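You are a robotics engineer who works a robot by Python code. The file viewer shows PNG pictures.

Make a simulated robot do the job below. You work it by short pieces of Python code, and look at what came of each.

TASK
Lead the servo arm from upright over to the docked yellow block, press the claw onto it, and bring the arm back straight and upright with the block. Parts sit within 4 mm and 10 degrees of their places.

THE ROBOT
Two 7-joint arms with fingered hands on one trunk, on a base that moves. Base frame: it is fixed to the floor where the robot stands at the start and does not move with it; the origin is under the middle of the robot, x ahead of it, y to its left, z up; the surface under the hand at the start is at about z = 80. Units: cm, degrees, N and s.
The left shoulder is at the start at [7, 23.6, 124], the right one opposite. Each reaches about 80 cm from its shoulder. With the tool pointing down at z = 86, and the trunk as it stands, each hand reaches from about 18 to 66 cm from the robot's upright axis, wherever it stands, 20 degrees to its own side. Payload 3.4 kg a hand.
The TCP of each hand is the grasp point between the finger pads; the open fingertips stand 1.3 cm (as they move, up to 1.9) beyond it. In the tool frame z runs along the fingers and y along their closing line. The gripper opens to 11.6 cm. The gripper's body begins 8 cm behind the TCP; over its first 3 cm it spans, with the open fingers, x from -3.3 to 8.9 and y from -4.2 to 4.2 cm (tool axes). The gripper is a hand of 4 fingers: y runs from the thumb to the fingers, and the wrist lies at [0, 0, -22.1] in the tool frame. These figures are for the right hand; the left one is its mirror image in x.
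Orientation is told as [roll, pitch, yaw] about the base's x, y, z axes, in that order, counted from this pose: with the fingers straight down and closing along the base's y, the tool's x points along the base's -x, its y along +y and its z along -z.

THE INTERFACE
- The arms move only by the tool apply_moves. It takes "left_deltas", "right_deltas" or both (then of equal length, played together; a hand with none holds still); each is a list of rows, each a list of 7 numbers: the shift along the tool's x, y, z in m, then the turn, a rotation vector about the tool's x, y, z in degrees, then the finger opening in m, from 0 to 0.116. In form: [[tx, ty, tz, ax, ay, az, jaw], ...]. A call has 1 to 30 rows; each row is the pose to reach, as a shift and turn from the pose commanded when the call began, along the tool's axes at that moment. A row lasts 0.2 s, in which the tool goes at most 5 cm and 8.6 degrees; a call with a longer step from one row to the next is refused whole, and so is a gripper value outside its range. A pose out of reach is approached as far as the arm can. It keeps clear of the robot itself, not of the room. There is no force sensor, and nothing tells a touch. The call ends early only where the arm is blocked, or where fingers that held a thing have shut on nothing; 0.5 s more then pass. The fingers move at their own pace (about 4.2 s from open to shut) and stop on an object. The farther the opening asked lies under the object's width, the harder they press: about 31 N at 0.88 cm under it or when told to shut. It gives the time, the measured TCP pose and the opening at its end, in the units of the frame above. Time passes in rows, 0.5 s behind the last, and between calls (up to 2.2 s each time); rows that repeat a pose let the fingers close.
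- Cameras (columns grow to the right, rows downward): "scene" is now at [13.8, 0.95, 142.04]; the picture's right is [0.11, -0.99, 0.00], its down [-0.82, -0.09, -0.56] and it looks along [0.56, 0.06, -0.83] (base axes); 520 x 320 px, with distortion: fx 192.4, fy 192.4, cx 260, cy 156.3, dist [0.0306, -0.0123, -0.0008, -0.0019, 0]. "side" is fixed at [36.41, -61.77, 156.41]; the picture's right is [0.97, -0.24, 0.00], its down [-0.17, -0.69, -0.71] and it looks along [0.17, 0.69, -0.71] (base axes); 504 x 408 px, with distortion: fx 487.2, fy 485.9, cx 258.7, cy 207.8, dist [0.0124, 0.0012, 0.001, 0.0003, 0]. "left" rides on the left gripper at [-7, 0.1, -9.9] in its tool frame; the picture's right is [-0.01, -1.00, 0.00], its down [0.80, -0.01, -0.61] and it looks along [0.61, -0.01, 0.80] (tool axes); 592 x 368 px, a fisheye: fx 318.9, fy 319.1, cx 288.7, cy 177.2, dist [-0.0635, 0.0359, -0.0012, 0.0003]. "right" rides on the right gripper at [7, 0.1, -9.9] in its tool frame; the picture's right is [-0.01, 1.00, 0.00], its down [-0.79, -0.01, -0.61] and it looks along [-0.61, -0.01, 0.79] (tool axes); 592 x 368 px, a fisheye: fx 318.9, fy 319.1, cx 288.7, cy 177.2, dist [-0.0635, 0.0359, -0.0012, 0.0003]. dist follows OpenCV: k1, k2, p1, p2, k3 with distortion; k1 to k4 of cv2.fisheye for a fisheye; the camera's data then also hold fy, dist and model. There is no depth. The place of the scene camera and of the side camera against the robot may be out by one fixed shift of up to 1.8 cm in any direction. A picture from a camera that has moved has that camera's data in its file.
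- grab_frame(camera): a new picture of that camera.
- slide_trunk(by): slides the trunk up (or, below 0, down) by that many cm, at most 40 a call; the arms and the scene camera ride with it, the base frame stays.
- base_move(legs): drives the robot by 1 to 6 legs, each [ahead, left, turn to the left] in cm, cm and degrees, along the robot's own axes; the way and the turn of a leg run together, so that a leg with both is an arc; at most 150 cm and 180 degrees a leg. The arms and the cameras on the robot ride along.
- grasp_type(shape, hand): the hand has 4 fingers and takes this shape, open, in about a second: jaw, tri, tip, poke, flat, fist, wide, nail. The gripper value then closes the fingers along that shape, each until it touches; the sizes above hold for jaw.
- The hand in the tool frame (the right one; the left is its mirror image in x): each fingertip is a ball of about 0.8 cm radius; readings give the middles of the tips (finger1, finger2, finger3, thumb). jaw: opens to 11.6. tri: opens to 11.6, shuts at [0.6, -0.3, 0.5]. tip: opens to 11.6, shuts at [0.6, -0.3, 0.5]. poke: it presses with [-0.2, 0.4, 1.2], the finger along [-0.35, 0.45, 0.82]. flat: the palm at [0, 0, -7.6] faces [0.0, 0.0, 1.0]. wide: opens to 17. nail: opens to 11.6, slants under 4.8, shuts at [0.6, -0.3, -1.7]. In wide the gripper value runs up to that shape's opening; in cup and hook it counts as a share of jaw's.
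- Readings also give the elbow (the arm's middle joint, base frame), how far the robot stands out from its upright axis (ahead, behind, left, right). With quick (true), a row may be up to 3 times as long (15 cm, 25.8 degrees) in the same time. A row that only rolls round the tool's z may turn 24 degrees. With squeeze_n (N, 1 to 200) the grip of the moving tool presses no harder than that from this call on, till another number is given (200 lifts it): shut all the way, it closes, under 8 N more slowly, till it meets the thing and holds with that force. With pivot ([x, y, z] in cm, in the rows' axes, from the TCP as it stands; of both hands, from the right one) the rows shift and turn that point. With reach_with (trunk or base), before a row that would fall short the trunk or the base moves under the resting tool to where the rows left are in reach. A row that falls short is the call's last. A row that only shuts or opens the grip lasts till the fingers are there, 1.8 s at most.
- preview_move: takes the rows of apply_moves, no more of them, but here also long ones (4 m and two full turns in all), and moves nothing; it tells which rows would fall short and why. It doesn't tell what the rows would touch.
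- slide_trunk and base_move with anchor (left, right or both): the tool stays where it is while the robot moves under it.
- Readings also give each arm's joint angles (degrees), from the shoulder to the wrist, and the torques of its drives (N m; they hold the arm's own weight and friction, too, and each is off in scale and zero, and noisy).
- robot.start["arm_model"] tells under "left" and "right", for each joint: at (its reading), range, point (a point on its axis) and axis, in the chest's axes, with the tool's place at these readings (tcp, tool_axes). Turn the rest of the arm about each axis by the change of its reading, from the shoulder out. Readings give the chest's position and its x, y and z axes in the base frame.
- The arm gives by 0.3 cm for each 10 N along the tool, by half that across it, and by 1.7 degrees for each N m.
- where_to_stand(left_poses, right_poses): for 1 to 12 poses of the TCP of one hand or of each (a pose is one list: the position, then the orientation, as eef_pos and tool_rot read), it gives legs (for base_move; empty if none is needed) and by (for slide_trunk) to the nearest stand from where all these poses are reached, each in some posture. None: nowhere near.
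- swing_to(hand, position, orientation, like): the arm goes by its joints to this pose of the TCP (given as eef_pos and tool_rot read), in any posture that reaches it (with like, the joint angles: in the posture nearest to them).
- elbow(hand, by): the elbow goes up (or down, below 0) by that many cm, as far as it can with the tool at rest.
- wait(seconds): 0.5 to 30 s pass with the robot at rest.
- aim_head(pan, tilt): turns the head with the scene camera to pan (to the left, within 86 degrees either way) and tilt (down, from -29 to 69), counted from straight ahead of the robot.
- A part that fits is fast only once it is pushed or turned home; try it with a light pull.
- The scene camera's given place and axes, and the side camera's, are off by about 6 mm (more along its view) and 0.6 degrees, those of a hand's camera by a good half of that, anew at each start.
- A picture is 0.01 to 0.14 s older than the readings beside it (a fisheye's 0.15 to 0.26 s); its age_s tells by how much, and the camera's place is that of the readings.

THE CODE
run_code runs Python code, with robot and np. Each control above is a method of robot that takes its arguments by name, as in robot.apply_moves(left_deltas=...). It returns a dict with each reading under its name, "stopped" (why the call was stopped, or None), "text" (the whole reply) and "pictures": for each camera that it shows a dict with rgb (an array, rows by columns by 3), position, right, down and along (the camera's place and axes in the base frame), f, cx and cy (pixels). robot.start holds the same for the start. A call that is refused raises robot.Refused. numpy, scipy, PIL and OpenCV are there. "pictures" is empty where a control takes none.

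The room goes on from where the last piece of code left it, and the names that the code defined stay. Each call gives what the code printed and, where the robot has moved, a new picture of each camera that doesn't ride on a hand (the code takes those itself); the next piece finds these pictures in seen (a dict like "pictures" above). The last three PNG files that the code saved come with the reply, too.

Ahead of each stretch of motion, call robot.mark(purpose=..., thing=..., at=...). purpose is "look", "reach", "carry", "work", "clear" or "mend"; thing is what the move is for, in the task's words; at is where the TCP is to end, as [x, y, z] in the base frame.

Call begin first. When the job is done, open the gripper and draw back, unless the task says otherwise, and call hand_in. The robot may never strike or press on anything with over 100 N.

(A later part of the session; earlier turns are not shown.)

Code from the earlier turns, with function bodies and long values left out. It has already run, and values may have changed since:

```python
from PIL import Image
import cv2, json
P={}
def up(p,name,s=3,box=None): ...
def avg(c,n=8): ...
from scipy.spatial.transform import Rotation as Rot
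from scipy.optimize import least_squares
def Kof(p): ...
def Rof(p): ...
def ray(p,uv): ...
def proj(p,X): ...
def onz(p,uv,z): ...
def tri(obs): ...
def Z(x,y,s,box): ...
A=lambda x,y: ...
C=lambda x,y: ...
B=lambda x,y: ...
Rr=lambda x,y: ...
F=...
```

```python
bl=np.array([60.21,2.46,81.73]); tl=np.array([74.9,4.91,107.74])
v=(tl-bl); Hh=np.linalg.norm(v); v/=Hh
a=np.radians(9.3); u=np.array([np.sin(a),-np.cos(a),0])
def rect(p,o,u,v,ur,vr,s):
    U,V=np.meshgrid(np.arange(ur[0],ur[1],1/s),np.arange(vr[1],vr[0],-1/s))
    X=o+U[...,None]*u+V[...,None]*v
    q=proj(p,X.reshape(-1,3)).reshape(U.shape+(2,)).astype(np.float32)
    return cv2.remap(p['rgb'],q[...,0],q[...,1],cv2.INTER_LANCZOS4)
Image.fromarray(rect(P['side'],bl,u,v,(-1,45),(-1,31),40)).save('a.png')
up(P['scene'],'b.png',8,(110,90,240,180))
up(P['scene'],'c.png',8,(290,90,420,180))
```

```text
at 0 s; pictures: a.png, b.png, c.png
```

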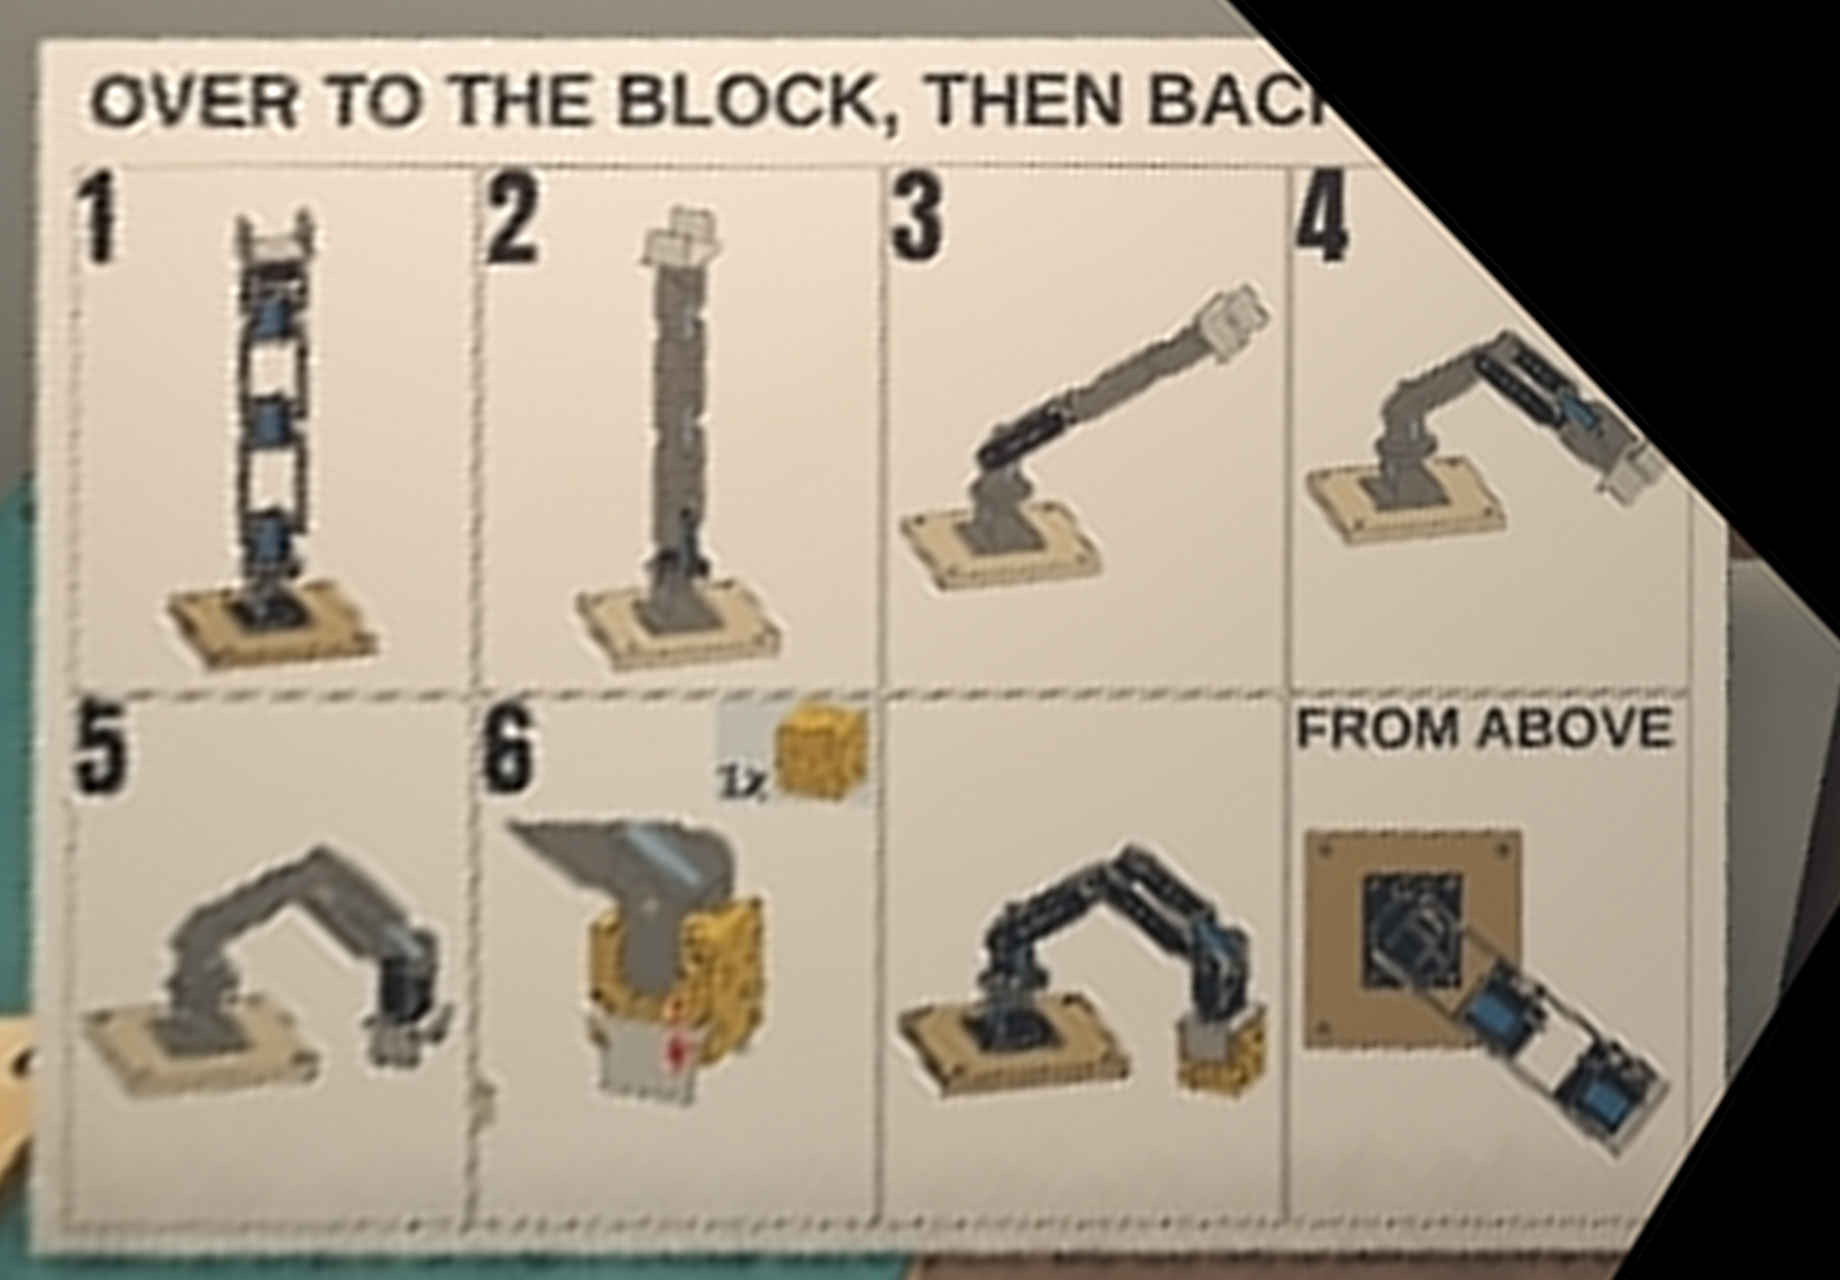

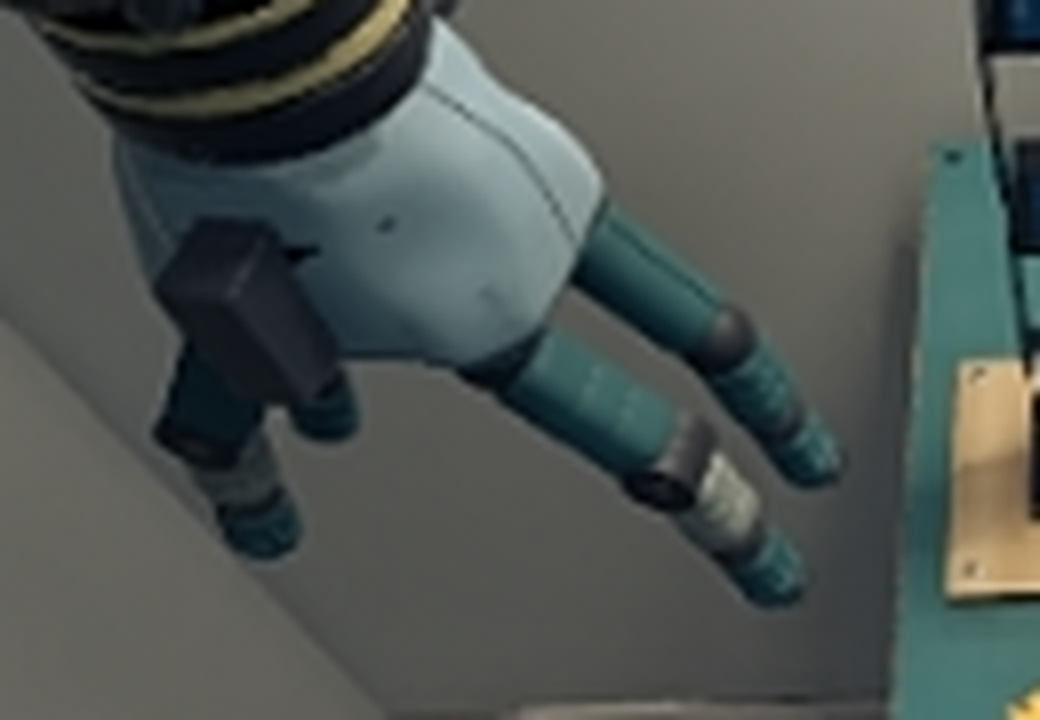

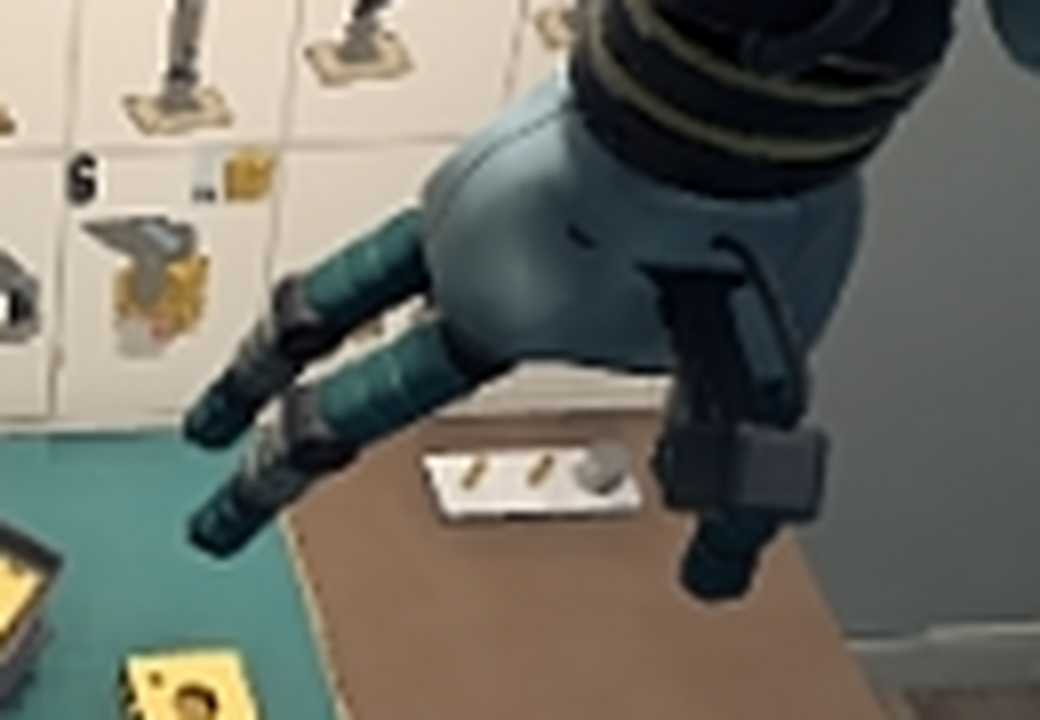

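```python
R0=np.diag([-1.,1,-1])
def Rtool(rpy): return Rot.from_euler('xyz',rpy,degrees=True).as_matrix()@R0
def rpy_of(R): return Rot.from_matrix(R@R0.T).as_euler('xyz',degrees=True)
def tips(r,h): return np.array(r[h+'_eef_pos'])+np.array(r[h+'_fingertips'])@Rtool(r[h+'_tool_rot']).T
from PIL import ImageDraw
def ov(p,name,s,box,pts=(),lines=(),balls=(),gamma=1.0,grid=0):
    a=(255*(p['rgb']/255.)**gamma).astype(np.uint8)
    im=Image.fromarray(a).crop(box); im=im.resize((im.width*s,im.height*s),Image.BICUBIC); d=ImageDraw.Draw(im)
    T=lambda q:((q[0]-box[0]+.5)*s-.5,(q[1]-box[1]+.5)*s-.5)
    for X in pts:
        x,y=T(proj(p,X)); d.line([x-5,y,x+5,y],fill='red'); d.line([x,y-5,x,y+5],fill='red')
    for L in lines:
        L=np.array(L,float); LL=np.concatenate([np.linspace(L[i],L[i+1],6) for i in range(len(L)-1)])
        d.line([T(q) for q in proj(p,LL)],fill=(255,60,60),width=1)
    for X,r in balls:
        v=X-p['position']; v/=np.linalg.norm(v); e=np.cross(v,[0.3,.5,.8]); e/=np.linalg.norm(e); f=np.cross(v,e)
        d.line([T(proj(p,X+r*(np.cos(t)*e+np.sin(t)*f))) for t in np.linspace(0,2*np.pi,25)],fill='red')
    if name: im.save(name)
    return im
st=robot.start
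bl_=[(x,.8) for h in('left','right') for x in tips(st,h)]
ov(P['scene'],'a.png',6,(120,110,410,180),balls=bl_,gamma=.7)
ov(P['side'],'b.png',7,(100,70,260,290),balls=bl_,gamma=.7)
ov(P['right'],'c.png',3,(60,90,540,260),balls=bl_[4:],gamma=.7)
for c in('scene','side'): print(proj(P[c],np.array([b[0] for b in bl_])))
```

```text
[[151.19 144.33]
 [143.14 158.59]
 [205.63 164.36]
 [210.33 149.57]
 [314.62 157.5 ]
 [314.   144.38]
 [372.26 148.98]
 [375.9  163.21]]
[[153.52  68.77]
 [133.81  70.91]
 [138.76 107.88]
 [160.24 104.87]
 [191.08 199.46]
 [216.05 195.52]
 [234.77 262.97]
 [205.53 268.66]]
at 0 s; pictures: a.png, b.png, c.png
```

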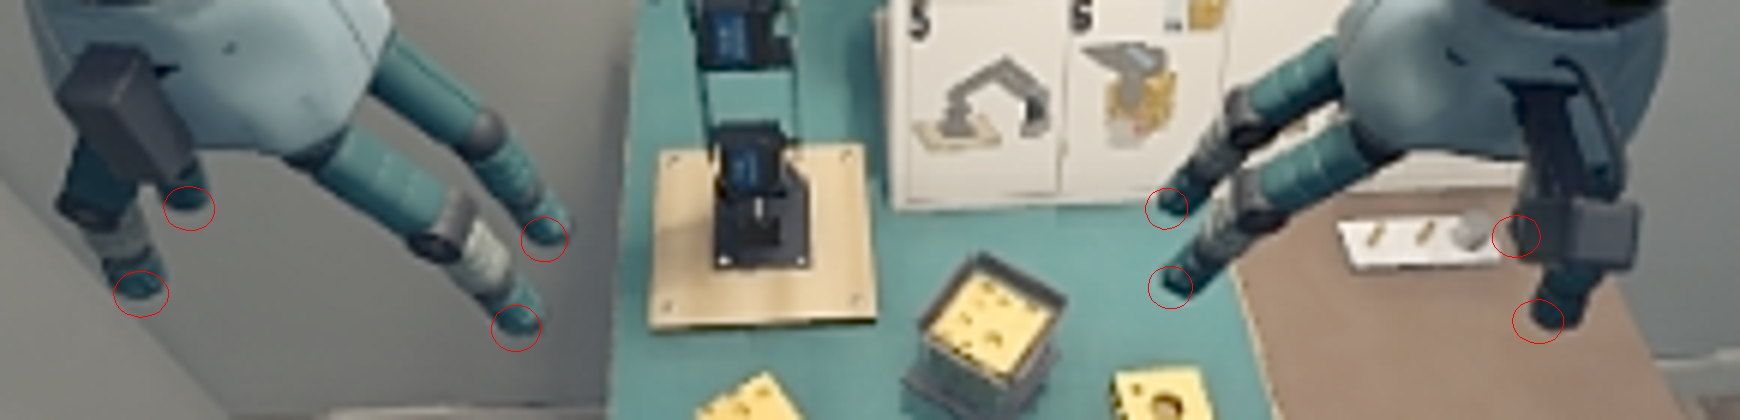

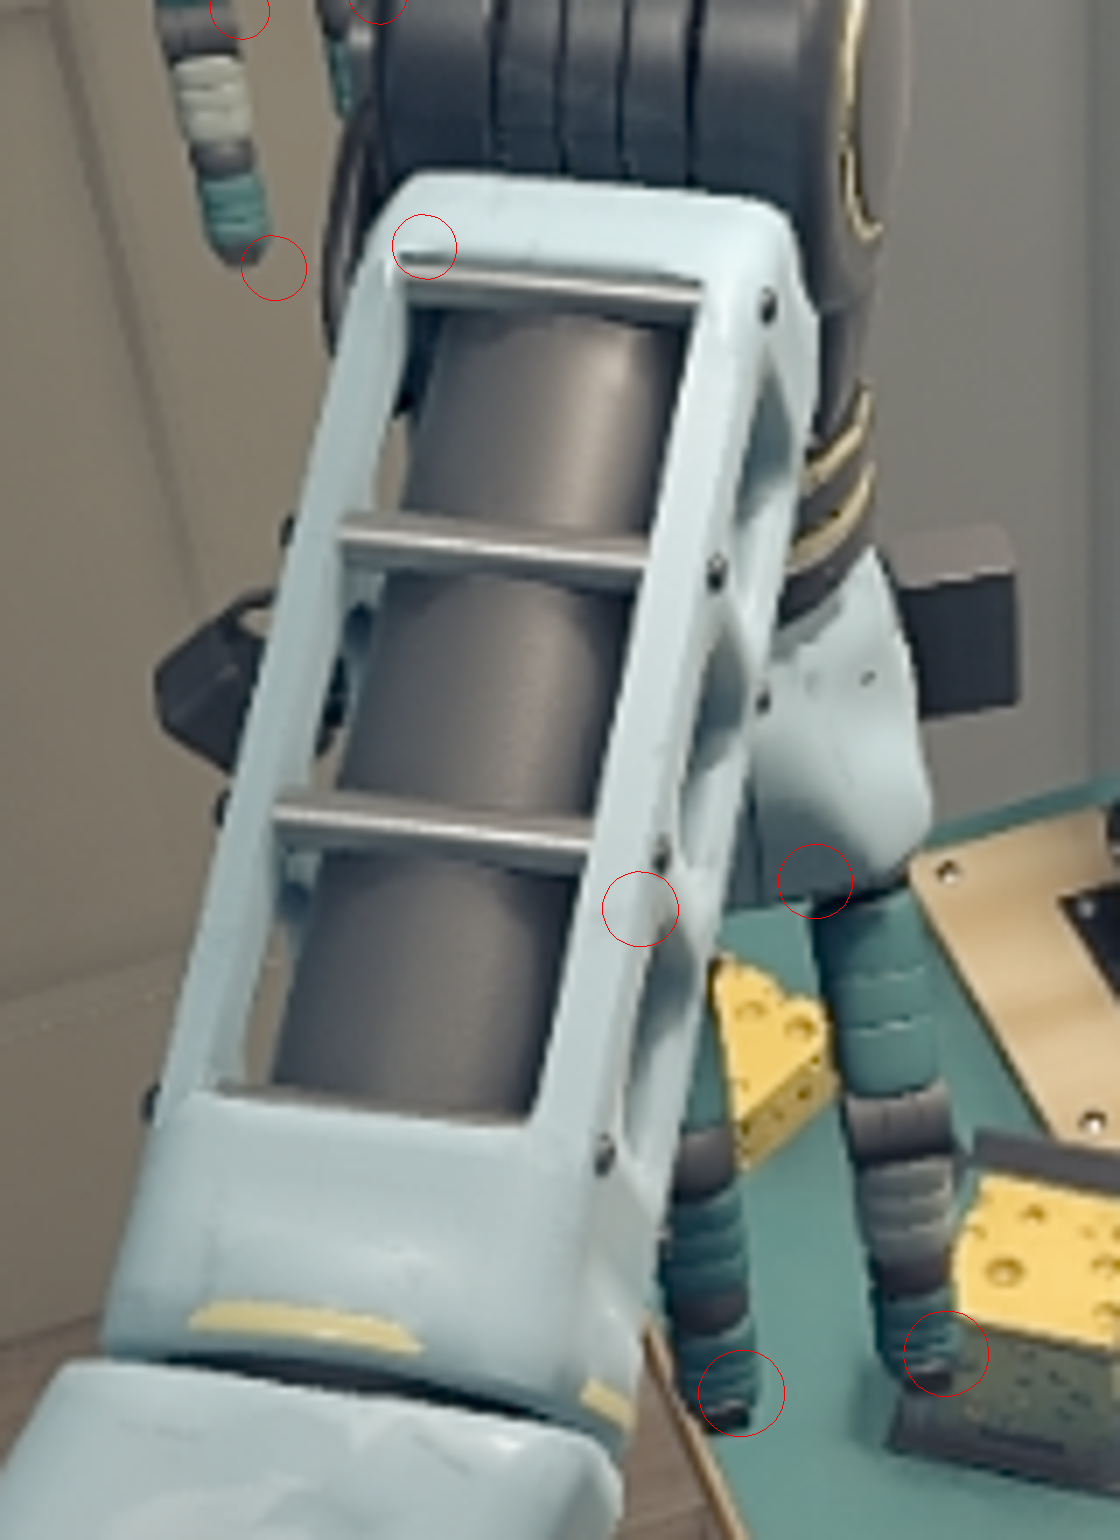

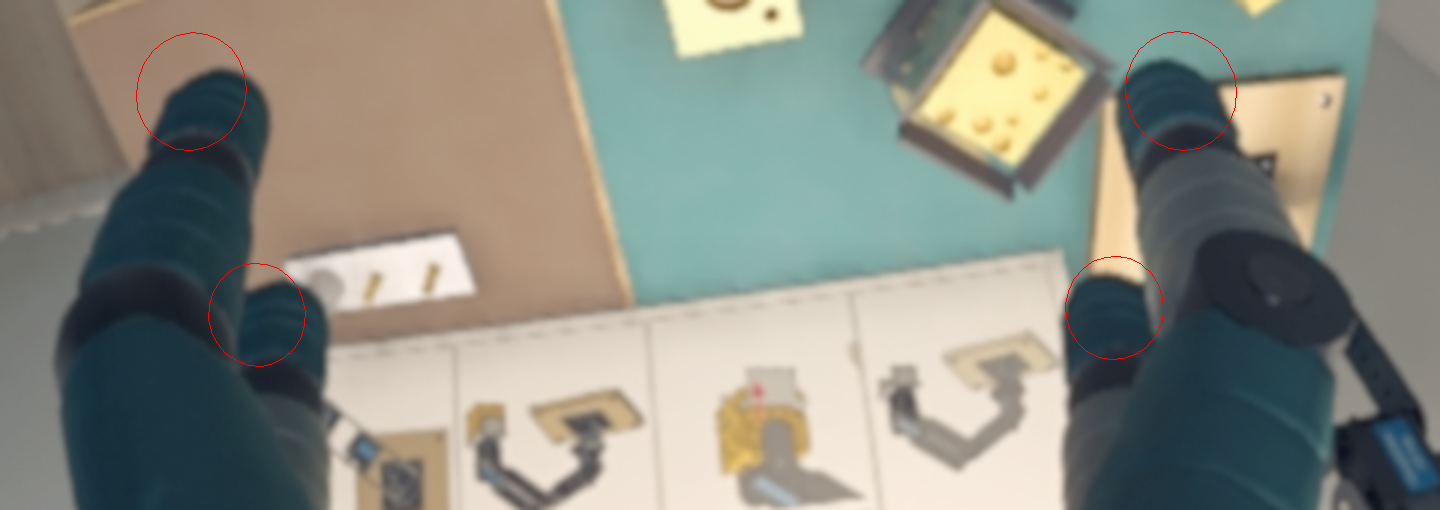

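```python
P['left']=avg('left')
P0={k:dict(v) for k,v in P.items()}
ov(P['side'],'a.png',14,(245,30,305,130),gamma=.5)
ov(P['scene'],'b.png',14,(220,45,270,170),gamma=.5)
a=ov(P['side'],None,14,(218,222,282,292),gamma=.7); b=ov(P['scene'],None,24,(264,146,304,187),gamma=.7)
def cat(ims,name):
    W=sum(i.width for i in ims);H=max(i.height for i in ims);o=Image.new('RGB',(W,H));x=0
    for i in ims:o.paste(i,(x,0));x+=i.width
    o.save(name)
cat([a,b],'c.png');print(a.size)
```

```text
(896, 980)
at 0 s; pictures: a.png, b.png, c.png
```

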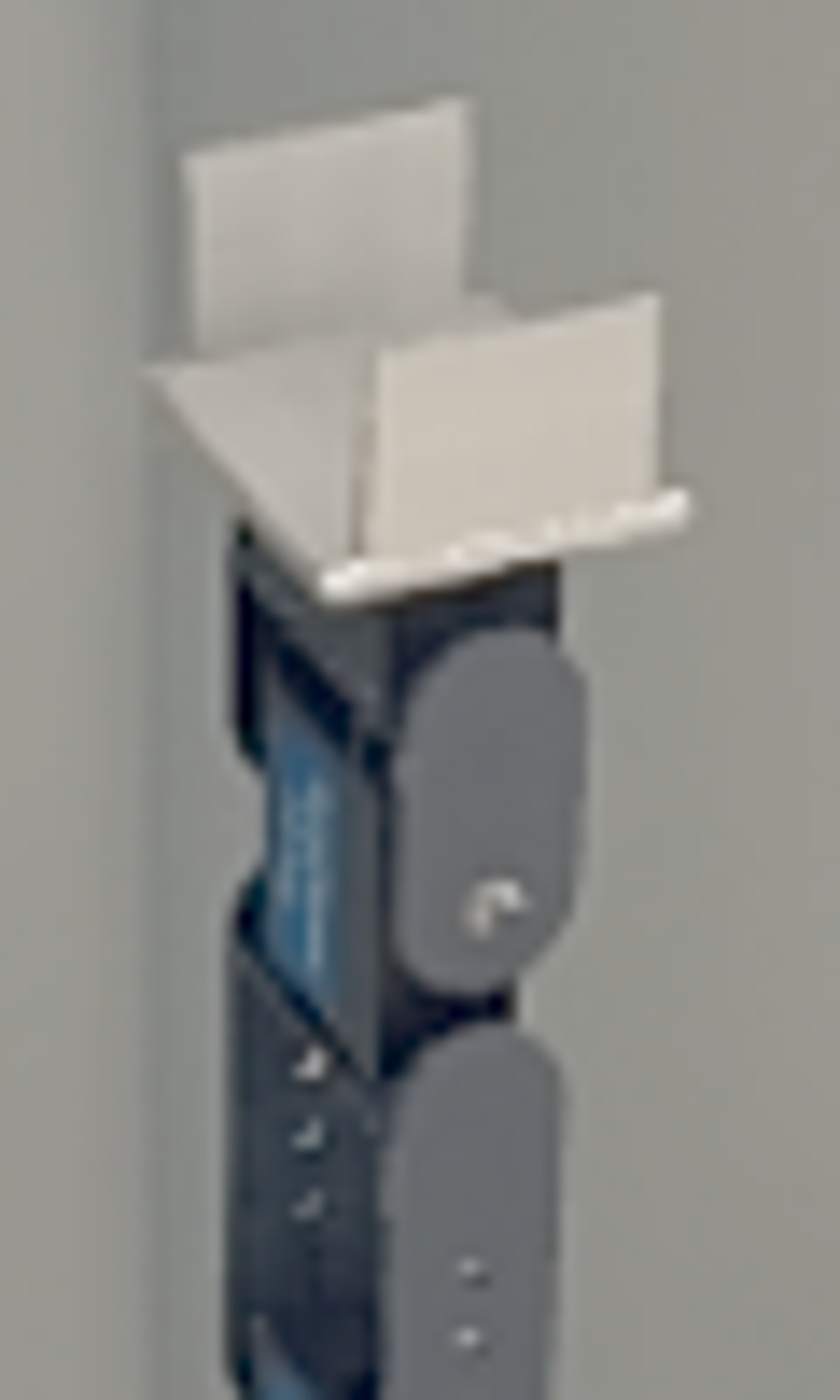

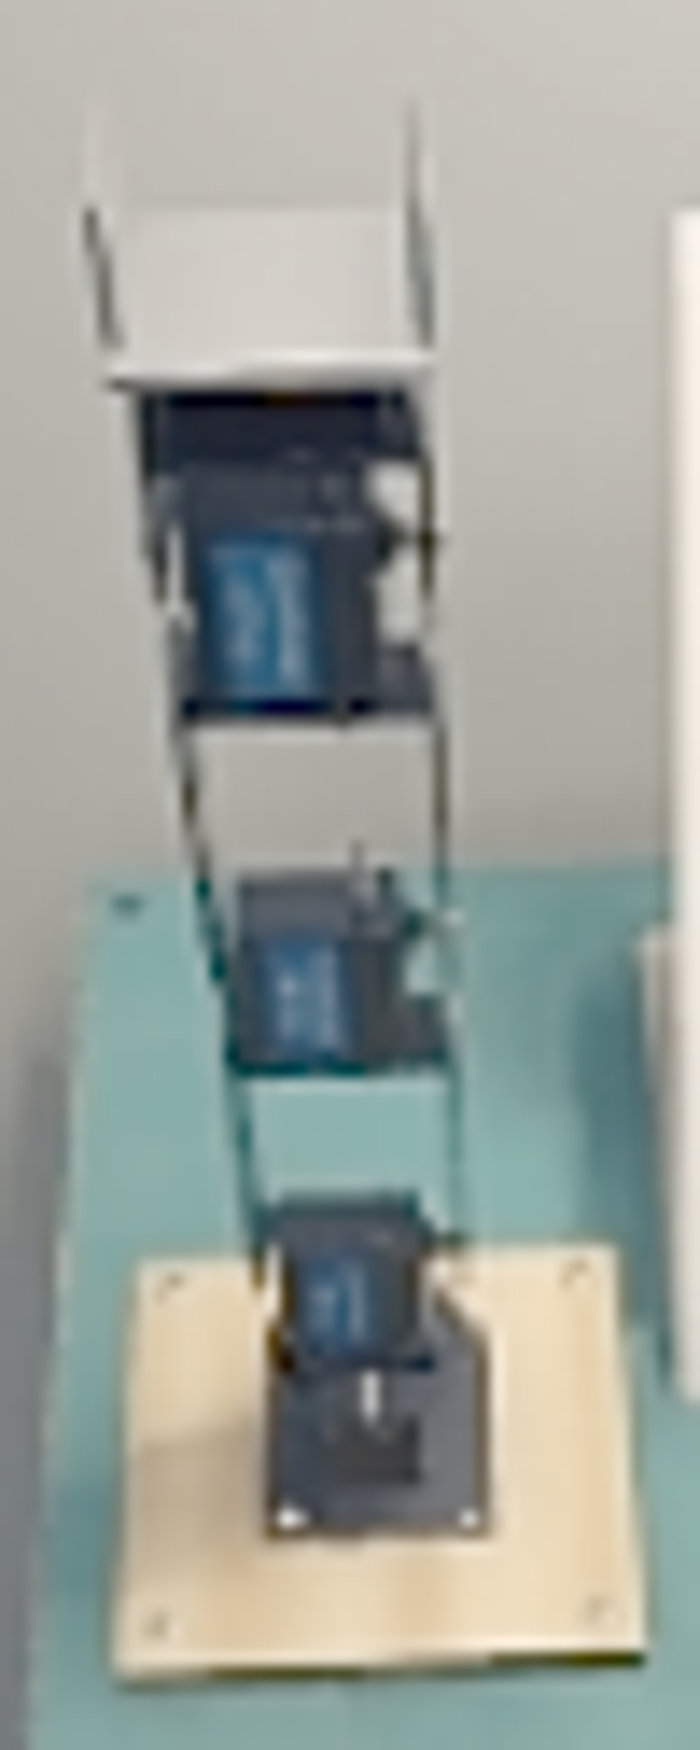

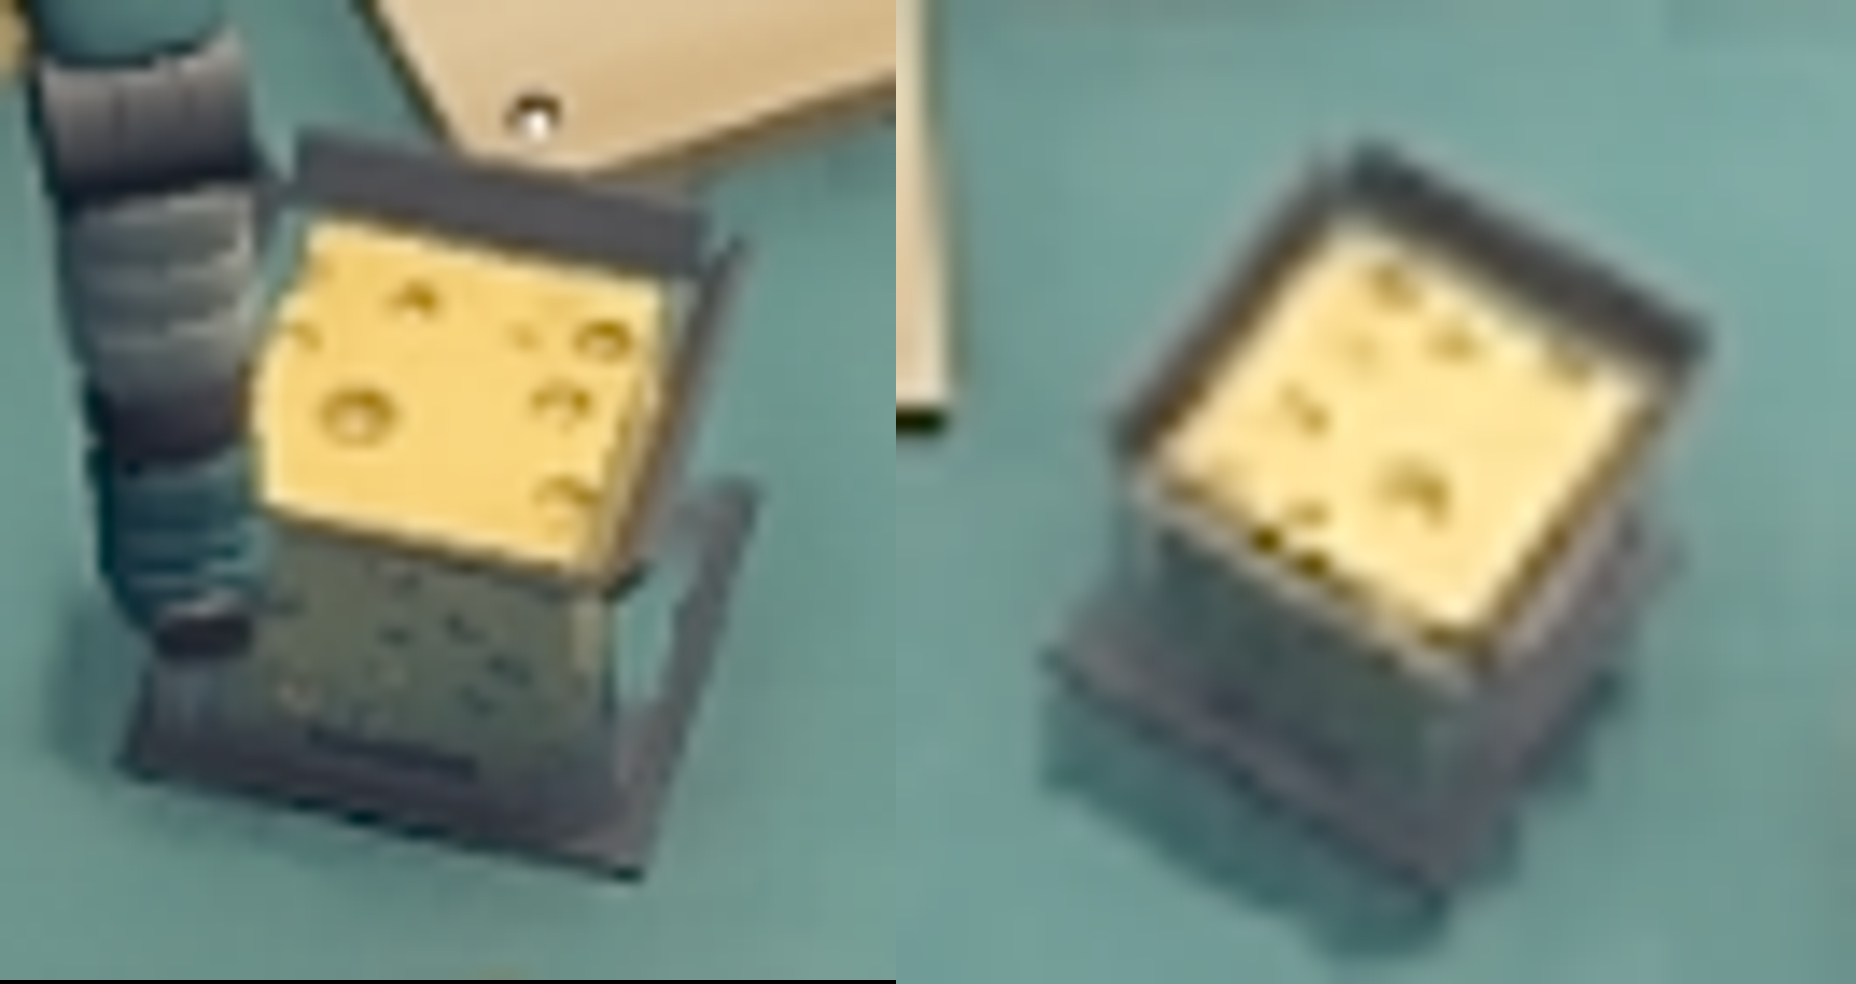

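```python
PICS={'sc0':('scene',P0['scene']),'sd0':('side',P0['side']),'r0':('right',P0['right']),'l0':('left',P0['left'])}
PAR={}  # name: [value, prior, sigma]
def par(n,v,s):
    v=np.atleast_1d(np.array(v,float)); PAR[n]=[v.copy(),v.copy(),np.ones(len(v))*s]
par('shift',[0,0,0],1.0)
for c in('scene','side'): par(c+'_t',[0,0,0],np.array([.35,.35,.6])); par(c+'_r',[0,0,0],.45)
for c in('left','right'): par(c+'_t',[0,0,0],np.array([.2,.2,.35])); par(c+'_r',[0,0,0],.28)
par('tipd',.35,.1);par('tipy',.12,.08)
for n,v in dict(bx=56.5,by=10,a0=189.3,zt=80,zp=81.3,hp=7,hs=5.8,zs=89,L1=10.4,L2=10,L3=5.5,wp=2.6,ct=2.3,ch=2.7,jt=1.8,jh=2.7,jl=2.7,bt=2.8,bh=2.4,zb=81.6,Rd=15.8,ad=238.5,zk=85.5,kt=2.4,kh=2.4,zf=86.5,ft=3,fh=3.3,flt=2.6,flh=2.8,dt=3.5,dh=3.8,zd=80.4).items(): par(n,v,10)
class V: pass
def vals(x=None):
    o=V();i=0
    for n,(v,_,_) in PAR.items():
        w=v if x is None else x[i:i+len(v)]; i+=len(v); setattr(o,n,w[0] if len(w)==1 else w)
    return o
def corr(c,p,m,pid=None):
    q=dict(p);R=Rof(p)
    pos=np.array(p['position'])+R@getattr(m,c+'_t')+(m.shift if c in('scene','side') else 0)
    R=R@Rot.from_rotvec(np.radians(getattr(m,c+'_r'))).as_matrix()
    if pid and hasattr(m,pid+'_t'):
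        pos=pos+getattr(m,pid+'_t'); R=R@Rot.from_rotvec(np.radians(getattr(m,pid+'_r'))).as_matrix()
    q['position']=pos;q['right'],q['down'],q['along']=R.T
    return q
def cam(pid,m): return corr(*PICS[pid],m,pid)
UP=np.array([0,0,1.])
def fh(a):
    a=np.radians(a); f=np.array([np.cos(a),np.sin(a),0]); return f,np.cross(f,UP)   # h points to the robot's left at the start
def armp(m,t,h,z):
    f,hh=fh(m.a0); return np.array([m.bx,m.by,z])+t*f+h*hh
def dockp(m,t,h,z):
    f,hh=fh(m.ad); return np.array([m.bx,m.by,z])+(m.Rd+t)*f+h*hh
OBS=[]
def ob(name,fn,*views,s=.4):
    for pid,uv in views: OBS.append((name,pid,np.array(uv),fn,s))
def free(name,*views,s=.4,z=None):
    X,_=tri([(PICS[p][1],uv) for p,uv in views]); par(name,X,20)
    if z: ob(name,lambda m:np.r_[getattr(m,name)[:2],getattr(m,z)],*views,s=s)
    else: ob(name,lambda m:getattr(m,name),*views,s=s)
def mk(pid,s,box,dx=0): return lambda x,y:(pid,Z(x-dx,y,s,box))
a1=mk('sc0',7,(200,40));c1=mk('sd0',6,(190,20));b1=mk('sd0',6,(290,100));r1=mk('r0',2,(0,0));s3=mk('sd0',3,(0,0));l1=mk('l0',2,(0,0))
r8=mk('r0',8,(330,40));r5=mk('r0',5,(150,160));r6=mk('r0',6,(470,170));r3=mk('r0',3,(60,90))
sA=mk('sd0',14,(245,30));cB=mk('sc0',14,(220,45));sD=mk('sd0',14,(218,222));cD=mk('sc0',24,(264,146),896)
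ob('scr nl',lambda m:armp(m,m.hs,m.hs,m.zp+.05),cB(160,1625),c1(273,1048),r3(1324,100))
ob('scr nr',lambda m:armp(m,m.hs,-m.hs,m.zp+.05),cB(600,1611),sD(534,114))
ob('scr fr',lambda m:armp(m,-m.hs,-m.hs,m.zp+.05),cB(578,1275),c1(699,1166))
ob('scr fl',lambda m:armp(m,-m.hs,m.hs,m.zp+.05),cB(174,1287),c1(558,966))
ob('pl nl',lambda m:armp(m,m.hp,m.hp,m.zp),cB(112,1668),c1(238,1040),r3(1343,75),s=.6)
ob('pl nr',lambda m:armp(m,m.hp,-m.hp,m.zp),cB(650,1650),s=.6)
ob('pl fr',lambda m:armp(m,-m.hp,-m.hp,m.zp),cB(617,1243),s=.6)
ob('pl fl',lambda m:armp(m,-m.hp,m.hp,m.zp),cB(139,1257),c1(573,940),s=.6)
ob('bolt nl',lambda m:armp(m,m.bt,m.bh,m.zb),cB(290,1518),c1(391,1078),s=.6)
ob('bolt nr',lambda m:armp(m,m.bt,-m.bh,m.zb),cB(469,1517),c1(446,1168),s=.6)
ob('bolt fr',lambda m:armp(m,-m.bt,-m.bh,m.zb),c1(600,1122),s=.6)
ob('pin1',lambda m:armp(m,0,-m.wp,m.zs),c1(520,977))
ob('pin2',lambda m:armp(m,0,-m.wp,m.zs+m.L1),c1(530,724),r6(229,541),cB(452,922),s=.5)
ob('pin3',lambda m:armp(m,0,-m.wp,m.zs+m.L1+m.L2),sA(497,908),r6(432,990),cB(435,541),s=.5)
zc=lambda m:m.zs+m.L1+m.L2+m.L3
ob('claw nl',lambda m:armp(m,m.ct,m.ch,zc(m)),sA(143,368),cB(103,361),s=.6)
ob('claw nr',lambda m:armp(m,m.ct,-m.ch,zc(m)),sA(322,572),cB(435,350),s=.6)
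ob('claw fr',lambda m:armp(m,-m.ct,-m.ch,zc(m)),sA(692,490),s=.6)
ob('claw fl',lambda m:armp(m,-m.ct,m.ch,zc(m)),sA(497,294),s=.6)
ob('jaw nl',lambda m:armp(m,m.jt,m.jh,zc(m)+m.jl),sA(184,156),cB(88,205),s=.6)
ob('jaw fl',lambda m:armp(m,-m.jt,m.jh,zc(m)+m.jl),sA(468,96),s=.6)
ob('jaw nr',lambda m:armp(m,m.jt,-m.jh,zc(m)+m.jl),sA(372,352),s=.6)
ob('jaw fr',lambda m:armp(m,-m.jt,-m.jh,zc(m)+m.jl),sA(660,292),cB(412,98),s=.6)
free('k1',r8(517,570),sD(358,415),cD(1415,492),z='zk')
free('k2',r8(611,648),sD(413,302),cD(1300,412),z='zk')
free('k3',r8(459,732),sD(560,405),cD(1452,343),z='zk')
free('k4',r8(509,781),sD(603,340),cD(1390,285),z='zk')
free('k5',r8(539,718),sD(520,335),cD(1358,352),z='zk',s=.6)
ob('blk ol',lambda m:dockp(m,m.kt,m.kh,m.zk),r8(486,422),s=.6)
ob('blk il',lambda m:dockp(m,-m.kt,m.kh,m.zk),r8(739,594),sD(313,222),s=.6)
ob('blk ir',lambda m:dockp(m,-m.kt,-m.kh,m.zk),r8(543,848),sD(664,288),cD(1345,222),s=.6)
ob('fl in l',lambda m:dockp(m,-m.ft,m.flh,m.zf),r8(815,635),sD(298,128),cD(1108,412),s=.8)
ob('fl in r',lambda m:dockp(m,-m.ft,-m.flh,m.zf),r8(588,918),sD(712,207),cD(1320,150),s=.8)
ob('fl r in',lambda m:dockp(m,-m.flt,-m.fh,m.zf),r8(538,943),sD(745,235),cD(1368,138),s=.8)
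ob('fl r out',lambda m:dockp(m,m.flt,-m.fh,m.zf),r8(234,770),sD(642,578),cD(1712,325),s=.8)
ob('fl l in',lambda m:dockp(m,-m.flt,m.fh,m.zf),r8(824,578),s=.8)
ob('fl l out',lambda m:dockp(m,m.flt,m.fh,m.zf),r8(522,368),s=.8)
ob('db ol',lambda m:dockp(m,m.dt,m.dh,m.zd),r8(385,218),sD(116,755),cD(1445,890),s=.8)
ob('db or',lambda m:dockp(m,m.dt,-m.dh,m.zd),r8(135,580),sD(646,862),s=.8)
ob('db ir',lambda m:dockp(m,-m.dt,-m.dh,m.zd),sD(760,485),s=.8)
ob('db il',lambda m:dockp(m,-m.dt,m.dh,m.zd),r8(715,432),cD(1042,645),s=.8)
free('hole',a1(801,966),c1(347,1727),r1(605,171))
free('hole2',a1(767,944),c1(370,1673),r1(634,189))
free('hole3',a1(836,989),c1(323,1784),r1(576,155))
free('pbl',a1(483,735),b1(31,793),r5(1317,66),s=.7)
free('ptl',a1(477,141),b1(535,48),s=.7)
free('px1',a1(692,481),b1(426,701),r5(1030,591),s=.7)
free('px2',a1(877,476),b1(620,944),r5(664,633),s=.7)
free('px3',b1(848,1228),r5(322,652),s=.7)
free('tcorner',a1(140,1113),r1(1051,58),l1(635,34),z='zt',s=.8)
free('tseam',a1(953,1070),r1(468,104),s3(716,1084),l1(1129,43),z='zt',s=.8)
free('wh1',a1(1000,747),b1(408,1527),r5(345,138),s=.7)
free('wh2',a1(1018,801),b1(303,1572),r5(307,38),s=.7)
def tipf(r,h,i):
    t=np.array(r[h+'_fingertips'][i]);R=Rtool(r[h+'_tool_rot']);o=np.array(r[h+'_eef_pos'])
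    return lambda m:o+R@(t-np.array([0,np.sign(t[1])*m.tipy,m.tipd]))
tL=mk('sc0',8,(110,90));tR=mk('sc0',8,(290,90));tS=mk('sd0',7,(100,70))
ob('tl0',tipf(st,'left',0),tL(328,414),s=.8);ob('tl1',tipf(st,'left',1),tL(265,530),s=.8)
ob('tl2',tipf(st,'left',2),tL(775,579),tS(238,238),s=.8);ob('tl3',tipf(st,'left',3),tL(813,462),s=.8)
ob('tr0',tipf(st,'right',0),tR(217,530),s=.8);ob('tr1',tipf(st,'right',1),tR(211,423),s=.8)
ob('tr2',tipf(st,'right',2),tS(922,1355),s=1);ob('tr3',tipf(st,'right',3),tR(716,572),tS(716,1397),s=1)
def resid(x):
    m=vals(x); r=[]
    for pid in PICS:
        oo=[o for o in OBS if o[1]==pid]
        if not oo: continue
        X=np.array([o[3](m) for o in oo]); q=proj(cam(pid,m),X)
        r.append(((q-np.array([o[2] for o in oo]))/np.array([o[4] for o in oo])[:,None]).ravel())
    r.append((x-np.concatenate([p[1] for p in PAR.values()]))/np.concatenate([p[2] for p in PAR.values()]))
    return np.concatenate(r)
def solve(verbose=True):
    x0=np.concatenate([p[0] for p in PAR.values()])
    s=least_squares(resid,x0,loss='soft_l1',f_scale=2.)
    sd=np.sqrt(np.diag(np.linalg.inv(s.jac.T@s.jac)));i=0;out=[]
    for n,p in PAR.items():
        k=len(p[0]);p[0]=s.x[i:i+k].copy()
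        if k==1: out.append(f'{n}={p[0][0]:.2f}±{sd[i]:.2f}')
        elif n.endswith(('_t','_r')) or n=='shift': out.append(f'{n}={p[0]}±{sd[i:i+k]}\n')
        i+=k
    m=vals()
    if verbose:
        print(' '.join(out)); print('cost',s.cost,len(OBS))
        for n,pid,uv,fn,sg in OBS:
            e=proj(cam(pid,m),fn(m))-uv
            if np.linalg.norm(e)>2.2*sg: print(' out',n,pid,e)
    return m
m=solve()
print(m.tcorner,m.tseam,m.pbl,m.ptl,m.hole)
```

```text
shift=[ 0.25  0.49 -0.51]±[0.3  0.33 0.41]
 scene_t=[ 0.19 -0.08 -0.26]±[0.31 0.27 0.4 ]
 scene_r=[-0.44 -0.05 -0.3 ]±[0.21 0.16 0.14]
 side_t=[-0.07 -0.04  1.22]±[0.28 0.28 0.46]
 side_r=[-0.07  0.24  0.01]±[0.19 0.13 0.13]
 left_t=[0.04 0.15 0.35]±[0.17 0.18 0.27]
 left_r=[-0.26 -0.04  0.09]±[0.27 0.23 0.21]
 right_t=[-0.02 -0.03 -0.59]±[0.12 0.13 0.14]
 right_r=[-0.07 -0.08  0.23]±[0.17 0.18 0.14]
 tipd=0.33±0.10 tipy=0.00±0.06 bx=57.50±0.14 by=11.19±0.10 a0=189.31±0.28 zt=80.15±0.25 zp=81.67±0.27 hp=6.92±0.06 hs=5.75±0.04 zs=90.15±0.25 L1=10.42±0.14 L2=9.69±0.08 L3=5.05±0.09 wp=2.66±0.07 ct=2.34±0.05 ch=2.69±0.07 jt=1.81±0.05 jh=2.62±0.06 jl=2.52±0.07 bt=2.72±0.11 bh=2.48±0.09 zb=82.03±0.28 Rd=16.69±0.11 ad=241.15±0.19 zk=85.83±0.21 kt=2.47±0.05 kh=2.48±0.04 zf=86.67±0.21 ft=3.34±0.08 fh=3.52±0.05 flt=2.92±0.05 flh=2.82±0.06 dt=3.40±0.06 dh=3.61±0.05 zd=80.97±0.25
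cost 37.0865885342148 128
 out bolt fr sd0 [-2.95  0.32]
 out jaw fr sc0 [ 0.01 -1.89]
[36.44 17.43 79.95] [ 43.16 -21.8   80.05] [60.55  2.98 80.94] [ 75.26   5.47 106.88] [ 46.64 -13.84  82.93]
at 0 s; pictures: none, as the robot has not moved
```

```python
def rectg(p,o,u,v,ur,vr,s,gamma=.5,step=1):
    a=rect(p,o,u,v,ur,vr,s); im=Image.fromarray((255*(a/255.)**gamma).astype(np.uint8)); d=ImageDraw.Draw(im)
    for i in np.arange(np.ceil(ur[0]),ur[1],step):
        d.text(((i-ur[0])*s+2,2),'%g'%i,fill='red')
        for j in np.arange(np.ceil(vr[0]),vr[1],step):
            x,y=(i-ur[0])*s,(vr[1]-j)*s; d.line([x-3,y,x+3,y],fill='red'); d.line([x,y-3,x,y+3],fill='red')
    for j in np.arange(np.ceil(vr[0]),vr[1],step): d.text((2,(vr[1]-j)*s),'%g'%j,fill='red')
    return im
f0,h0=fh(m.a0); zw=m.zs+m.L1+m.L2
print(f0,h0)
cat([rectg(cam('sd0',m),armp(m,0,-2.5,zw),-f0,UP,(-4,4),(-6,9),60),
     rectg(cam('r0',m),armp(m,0,-2.5,zw),-f0,UP,(-4,4),(-6,9),60),
     rectg(cam('r0',m),armp(m,1.15,0,zw),-h0,UP,(-4,4),(-6,9),60),
     rectg(cam('sc0',m),armp(m,1.15,0,zw),-h0,UP,(-4,4),(-6,9),60)],'a.png')
```

```text
[-0.99 -0.16  0.  ] [-0.16  0.99  0.  ]
at 0 s; pictures: a.png
```

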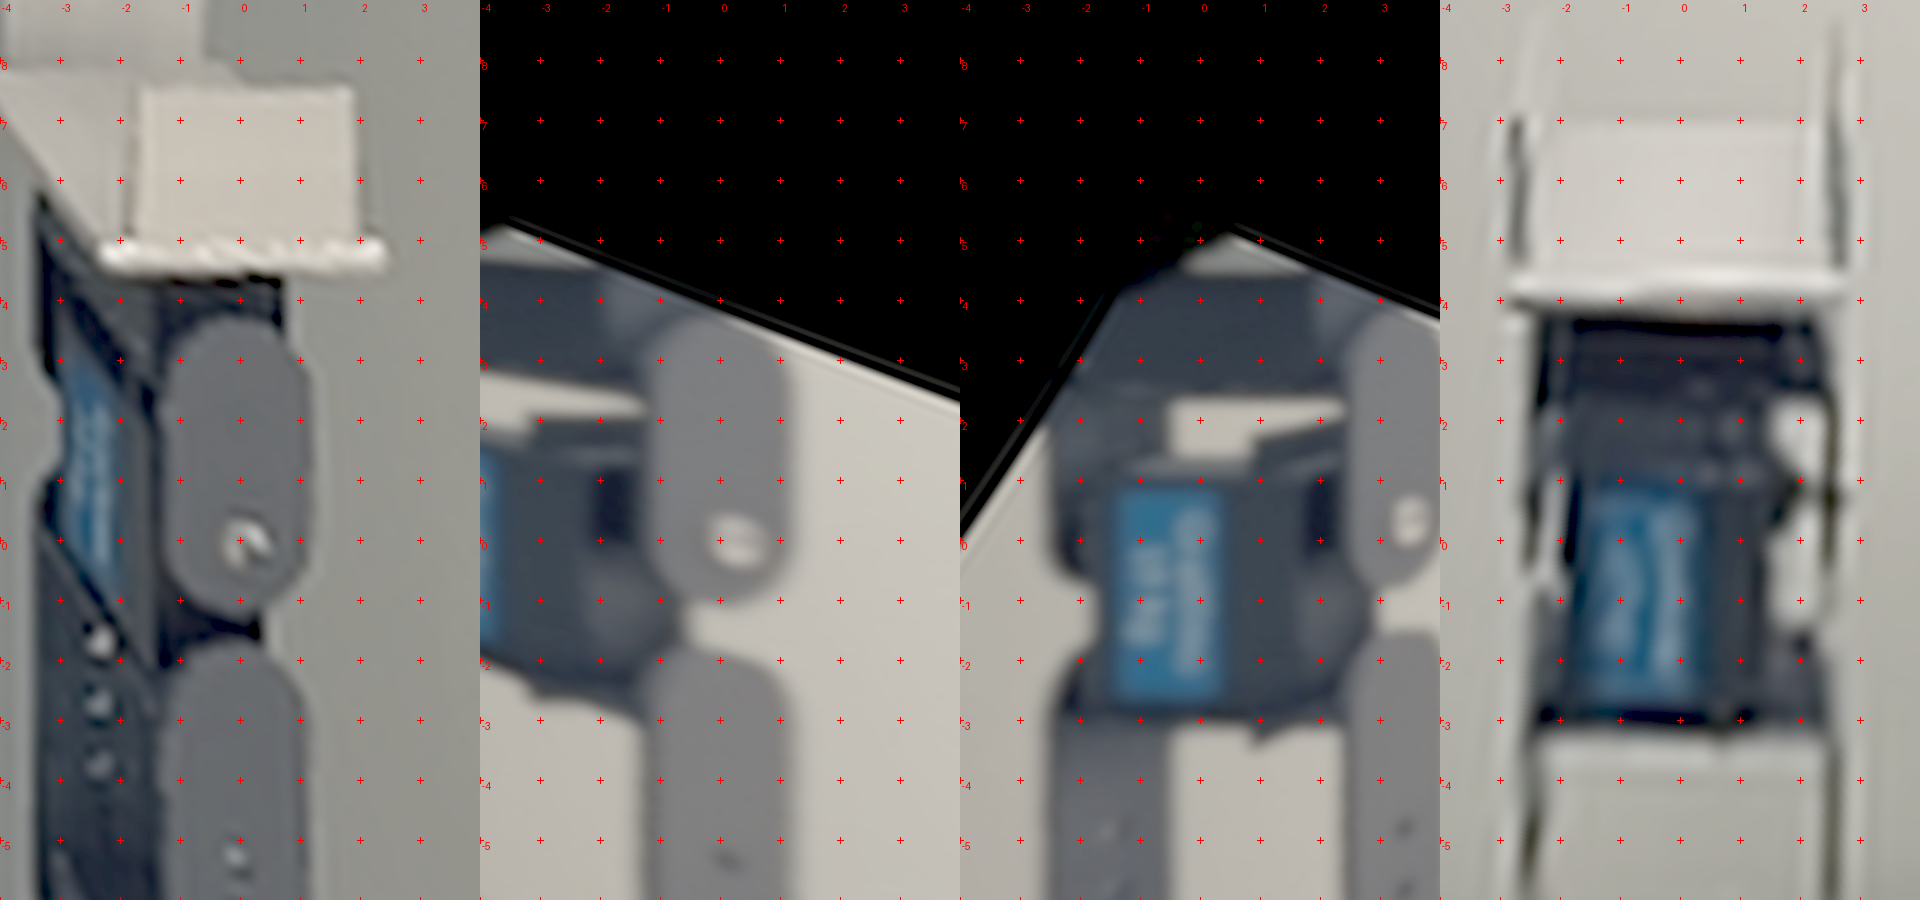

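```python
def link(m,q):
    "q=(heading, shoulder, elbow, wrist) -> hinge points and the last link's axes (t,h,s)"
    f,h=fh(q[0]); d=lambda a:np.sin(np.radians(a))*f+np.cos(np.radians(a))*UP
    S=np.array([m.bx,m.by,m.zs]);E=S+m.L1*d(q[1]);W=E+m.L2*d(q[1]+q[2]);ph=q[1]+q[2]+q[3]
    return S,E,W,d(ph+90),h,d(ph)
def linkT(m,q):
    S,E,W,t,h,s=link(m,q);T=np.eye(4);T[:3,:3]=np.c_[h,t,s];T[:3,3]=W;return T   # axes h,t,s
def ik(m,a,r,z,ph):
    dz=z-m.zs;c=(r*r+dz*dz-m.L1**2-m.L2**2)/(2*m.L1*m.L2);e=np.arccos(np.clip(c,-1,1))
    s=np.arctan2(r,dz)-np.arctan2(m.L2*np.sin(e),m.L1+m.L2*np.cos(e));s,e=np.degrees([s,e])
    return np.array([a,s,e,ph-s-e])
print(np.linalg.det(linkT(m,[m.a0,0,0,0])[:3,:3]))
def graspT(al=15,s=3.3,h=.8,px=-1.9,py=0,back=0):
    a=np.radians(al);z=np.array([-np.cos(a),0,np.sin(a)]);x=np.array([np.sin(a),0,np.cos(a)]);y=np.cross(z,x)
    T=np.eye(4);T[:3,:3]=np.c_[x,y,z];T[:3,3]=np.array([h,0,s])-px*x-py*y-(.5+back)*z;return T
def poseT(r,h):
    T=np.eye(4);T[:3,:3]=Rtool(r[h+'_tool_rot']);T[:3,3]=r[h+'_eef_pos'];return T
def rows(T0,Ts,jaws):
    if np.isscalar(jaws): jaws=[jaws]*len(Ts)
    o=[]
    for T,j in zip(Ts,jaws):
        D=np.linalg.inv(T0)@T;o.append([*map(float,D[:3,3]/100),*map(float,Rot.from_matrix(D[:3,:3]).as_rotvec(degrees=True)),float(j)/100])
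    return o
def interp(Ta,Tb,u):
    T=np.eye(4);T[:3,3]=Ta[:3,3]*(1-u)+Tb[:3,3]*u
    T[:3,:3]=Ta[:3,:3]@Rot.from_rotvec(Rot.from_matrix(Ta[:3,:3].T@Tb[:3,:3]).as_rotvec()*u).as_matrix();return T
def ease(n,k=.6):
    u=np.arange(1,n+1)/n;return (1-k)*u+k*(.5-.5*np.cos(np.pi*u))
qup=np.array([m.a0,0,0,0]);qd=ik(m,m.ad,m.Rd,m.zk+m.L3,180);qa=ik(m,m.ad,m.Rd,m.zk+m.L3+4.5,180);print(qd,qa)
TL=poseT(st,'left');TR=poseT(st,'right')
Tpre=linkT(m,qup)@graspT(back=7)
path=[interp(TL,Tpre,u) for u in np.linspace(0,1,7)[1:]]+[linkT(m,qup)@graspT()]
qy=np.array([m.ad,0,0,0])
path+=[linkT(m,qup+(qy-qup)*u)@graspT() for u in(.5,1)]+[linkT(m,qy+(qa-qy)*u)@graspT() for u in np.linspace(0,1,11)[1:]]+[linkT(m,qd)@graspT()]
print(Tpre[:3,3],rpy_of(Tpre[:3,:3]),path[-1][:3,3])
r=robot.preview_move(left_deltas=rows(TL,path,6));print(r)
```

```text
1.0000000000000002
[241.15  55.11  67.61  57.28] [241.15  44.25  59.1   76.65]
[ 56.12  19.61 113.45] [180.    75.   -80.69] [47.89 -2.58 85.87]
{'stopped': None, 'text': 'every row is in reach\nleft fingertips at the last pose, as now bent (base frame): [[51.9, 2.8, 87.7], [51.0, 3.3, 84.0], [44.7, -8.3, 84.0], [45.5, -8.8, 87.7]]', 'every row is in reach': '', 'left fingertips at the last pose, as now bent (base frame)': [[51.9, 2.8, 87.7], [51.0, 3.3, 84.0], [44.7, -8.3, 84.0], [45.5, -8.8, 87.7]], 'pictures': {}}
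at 0 s; pictures: scene, side
```

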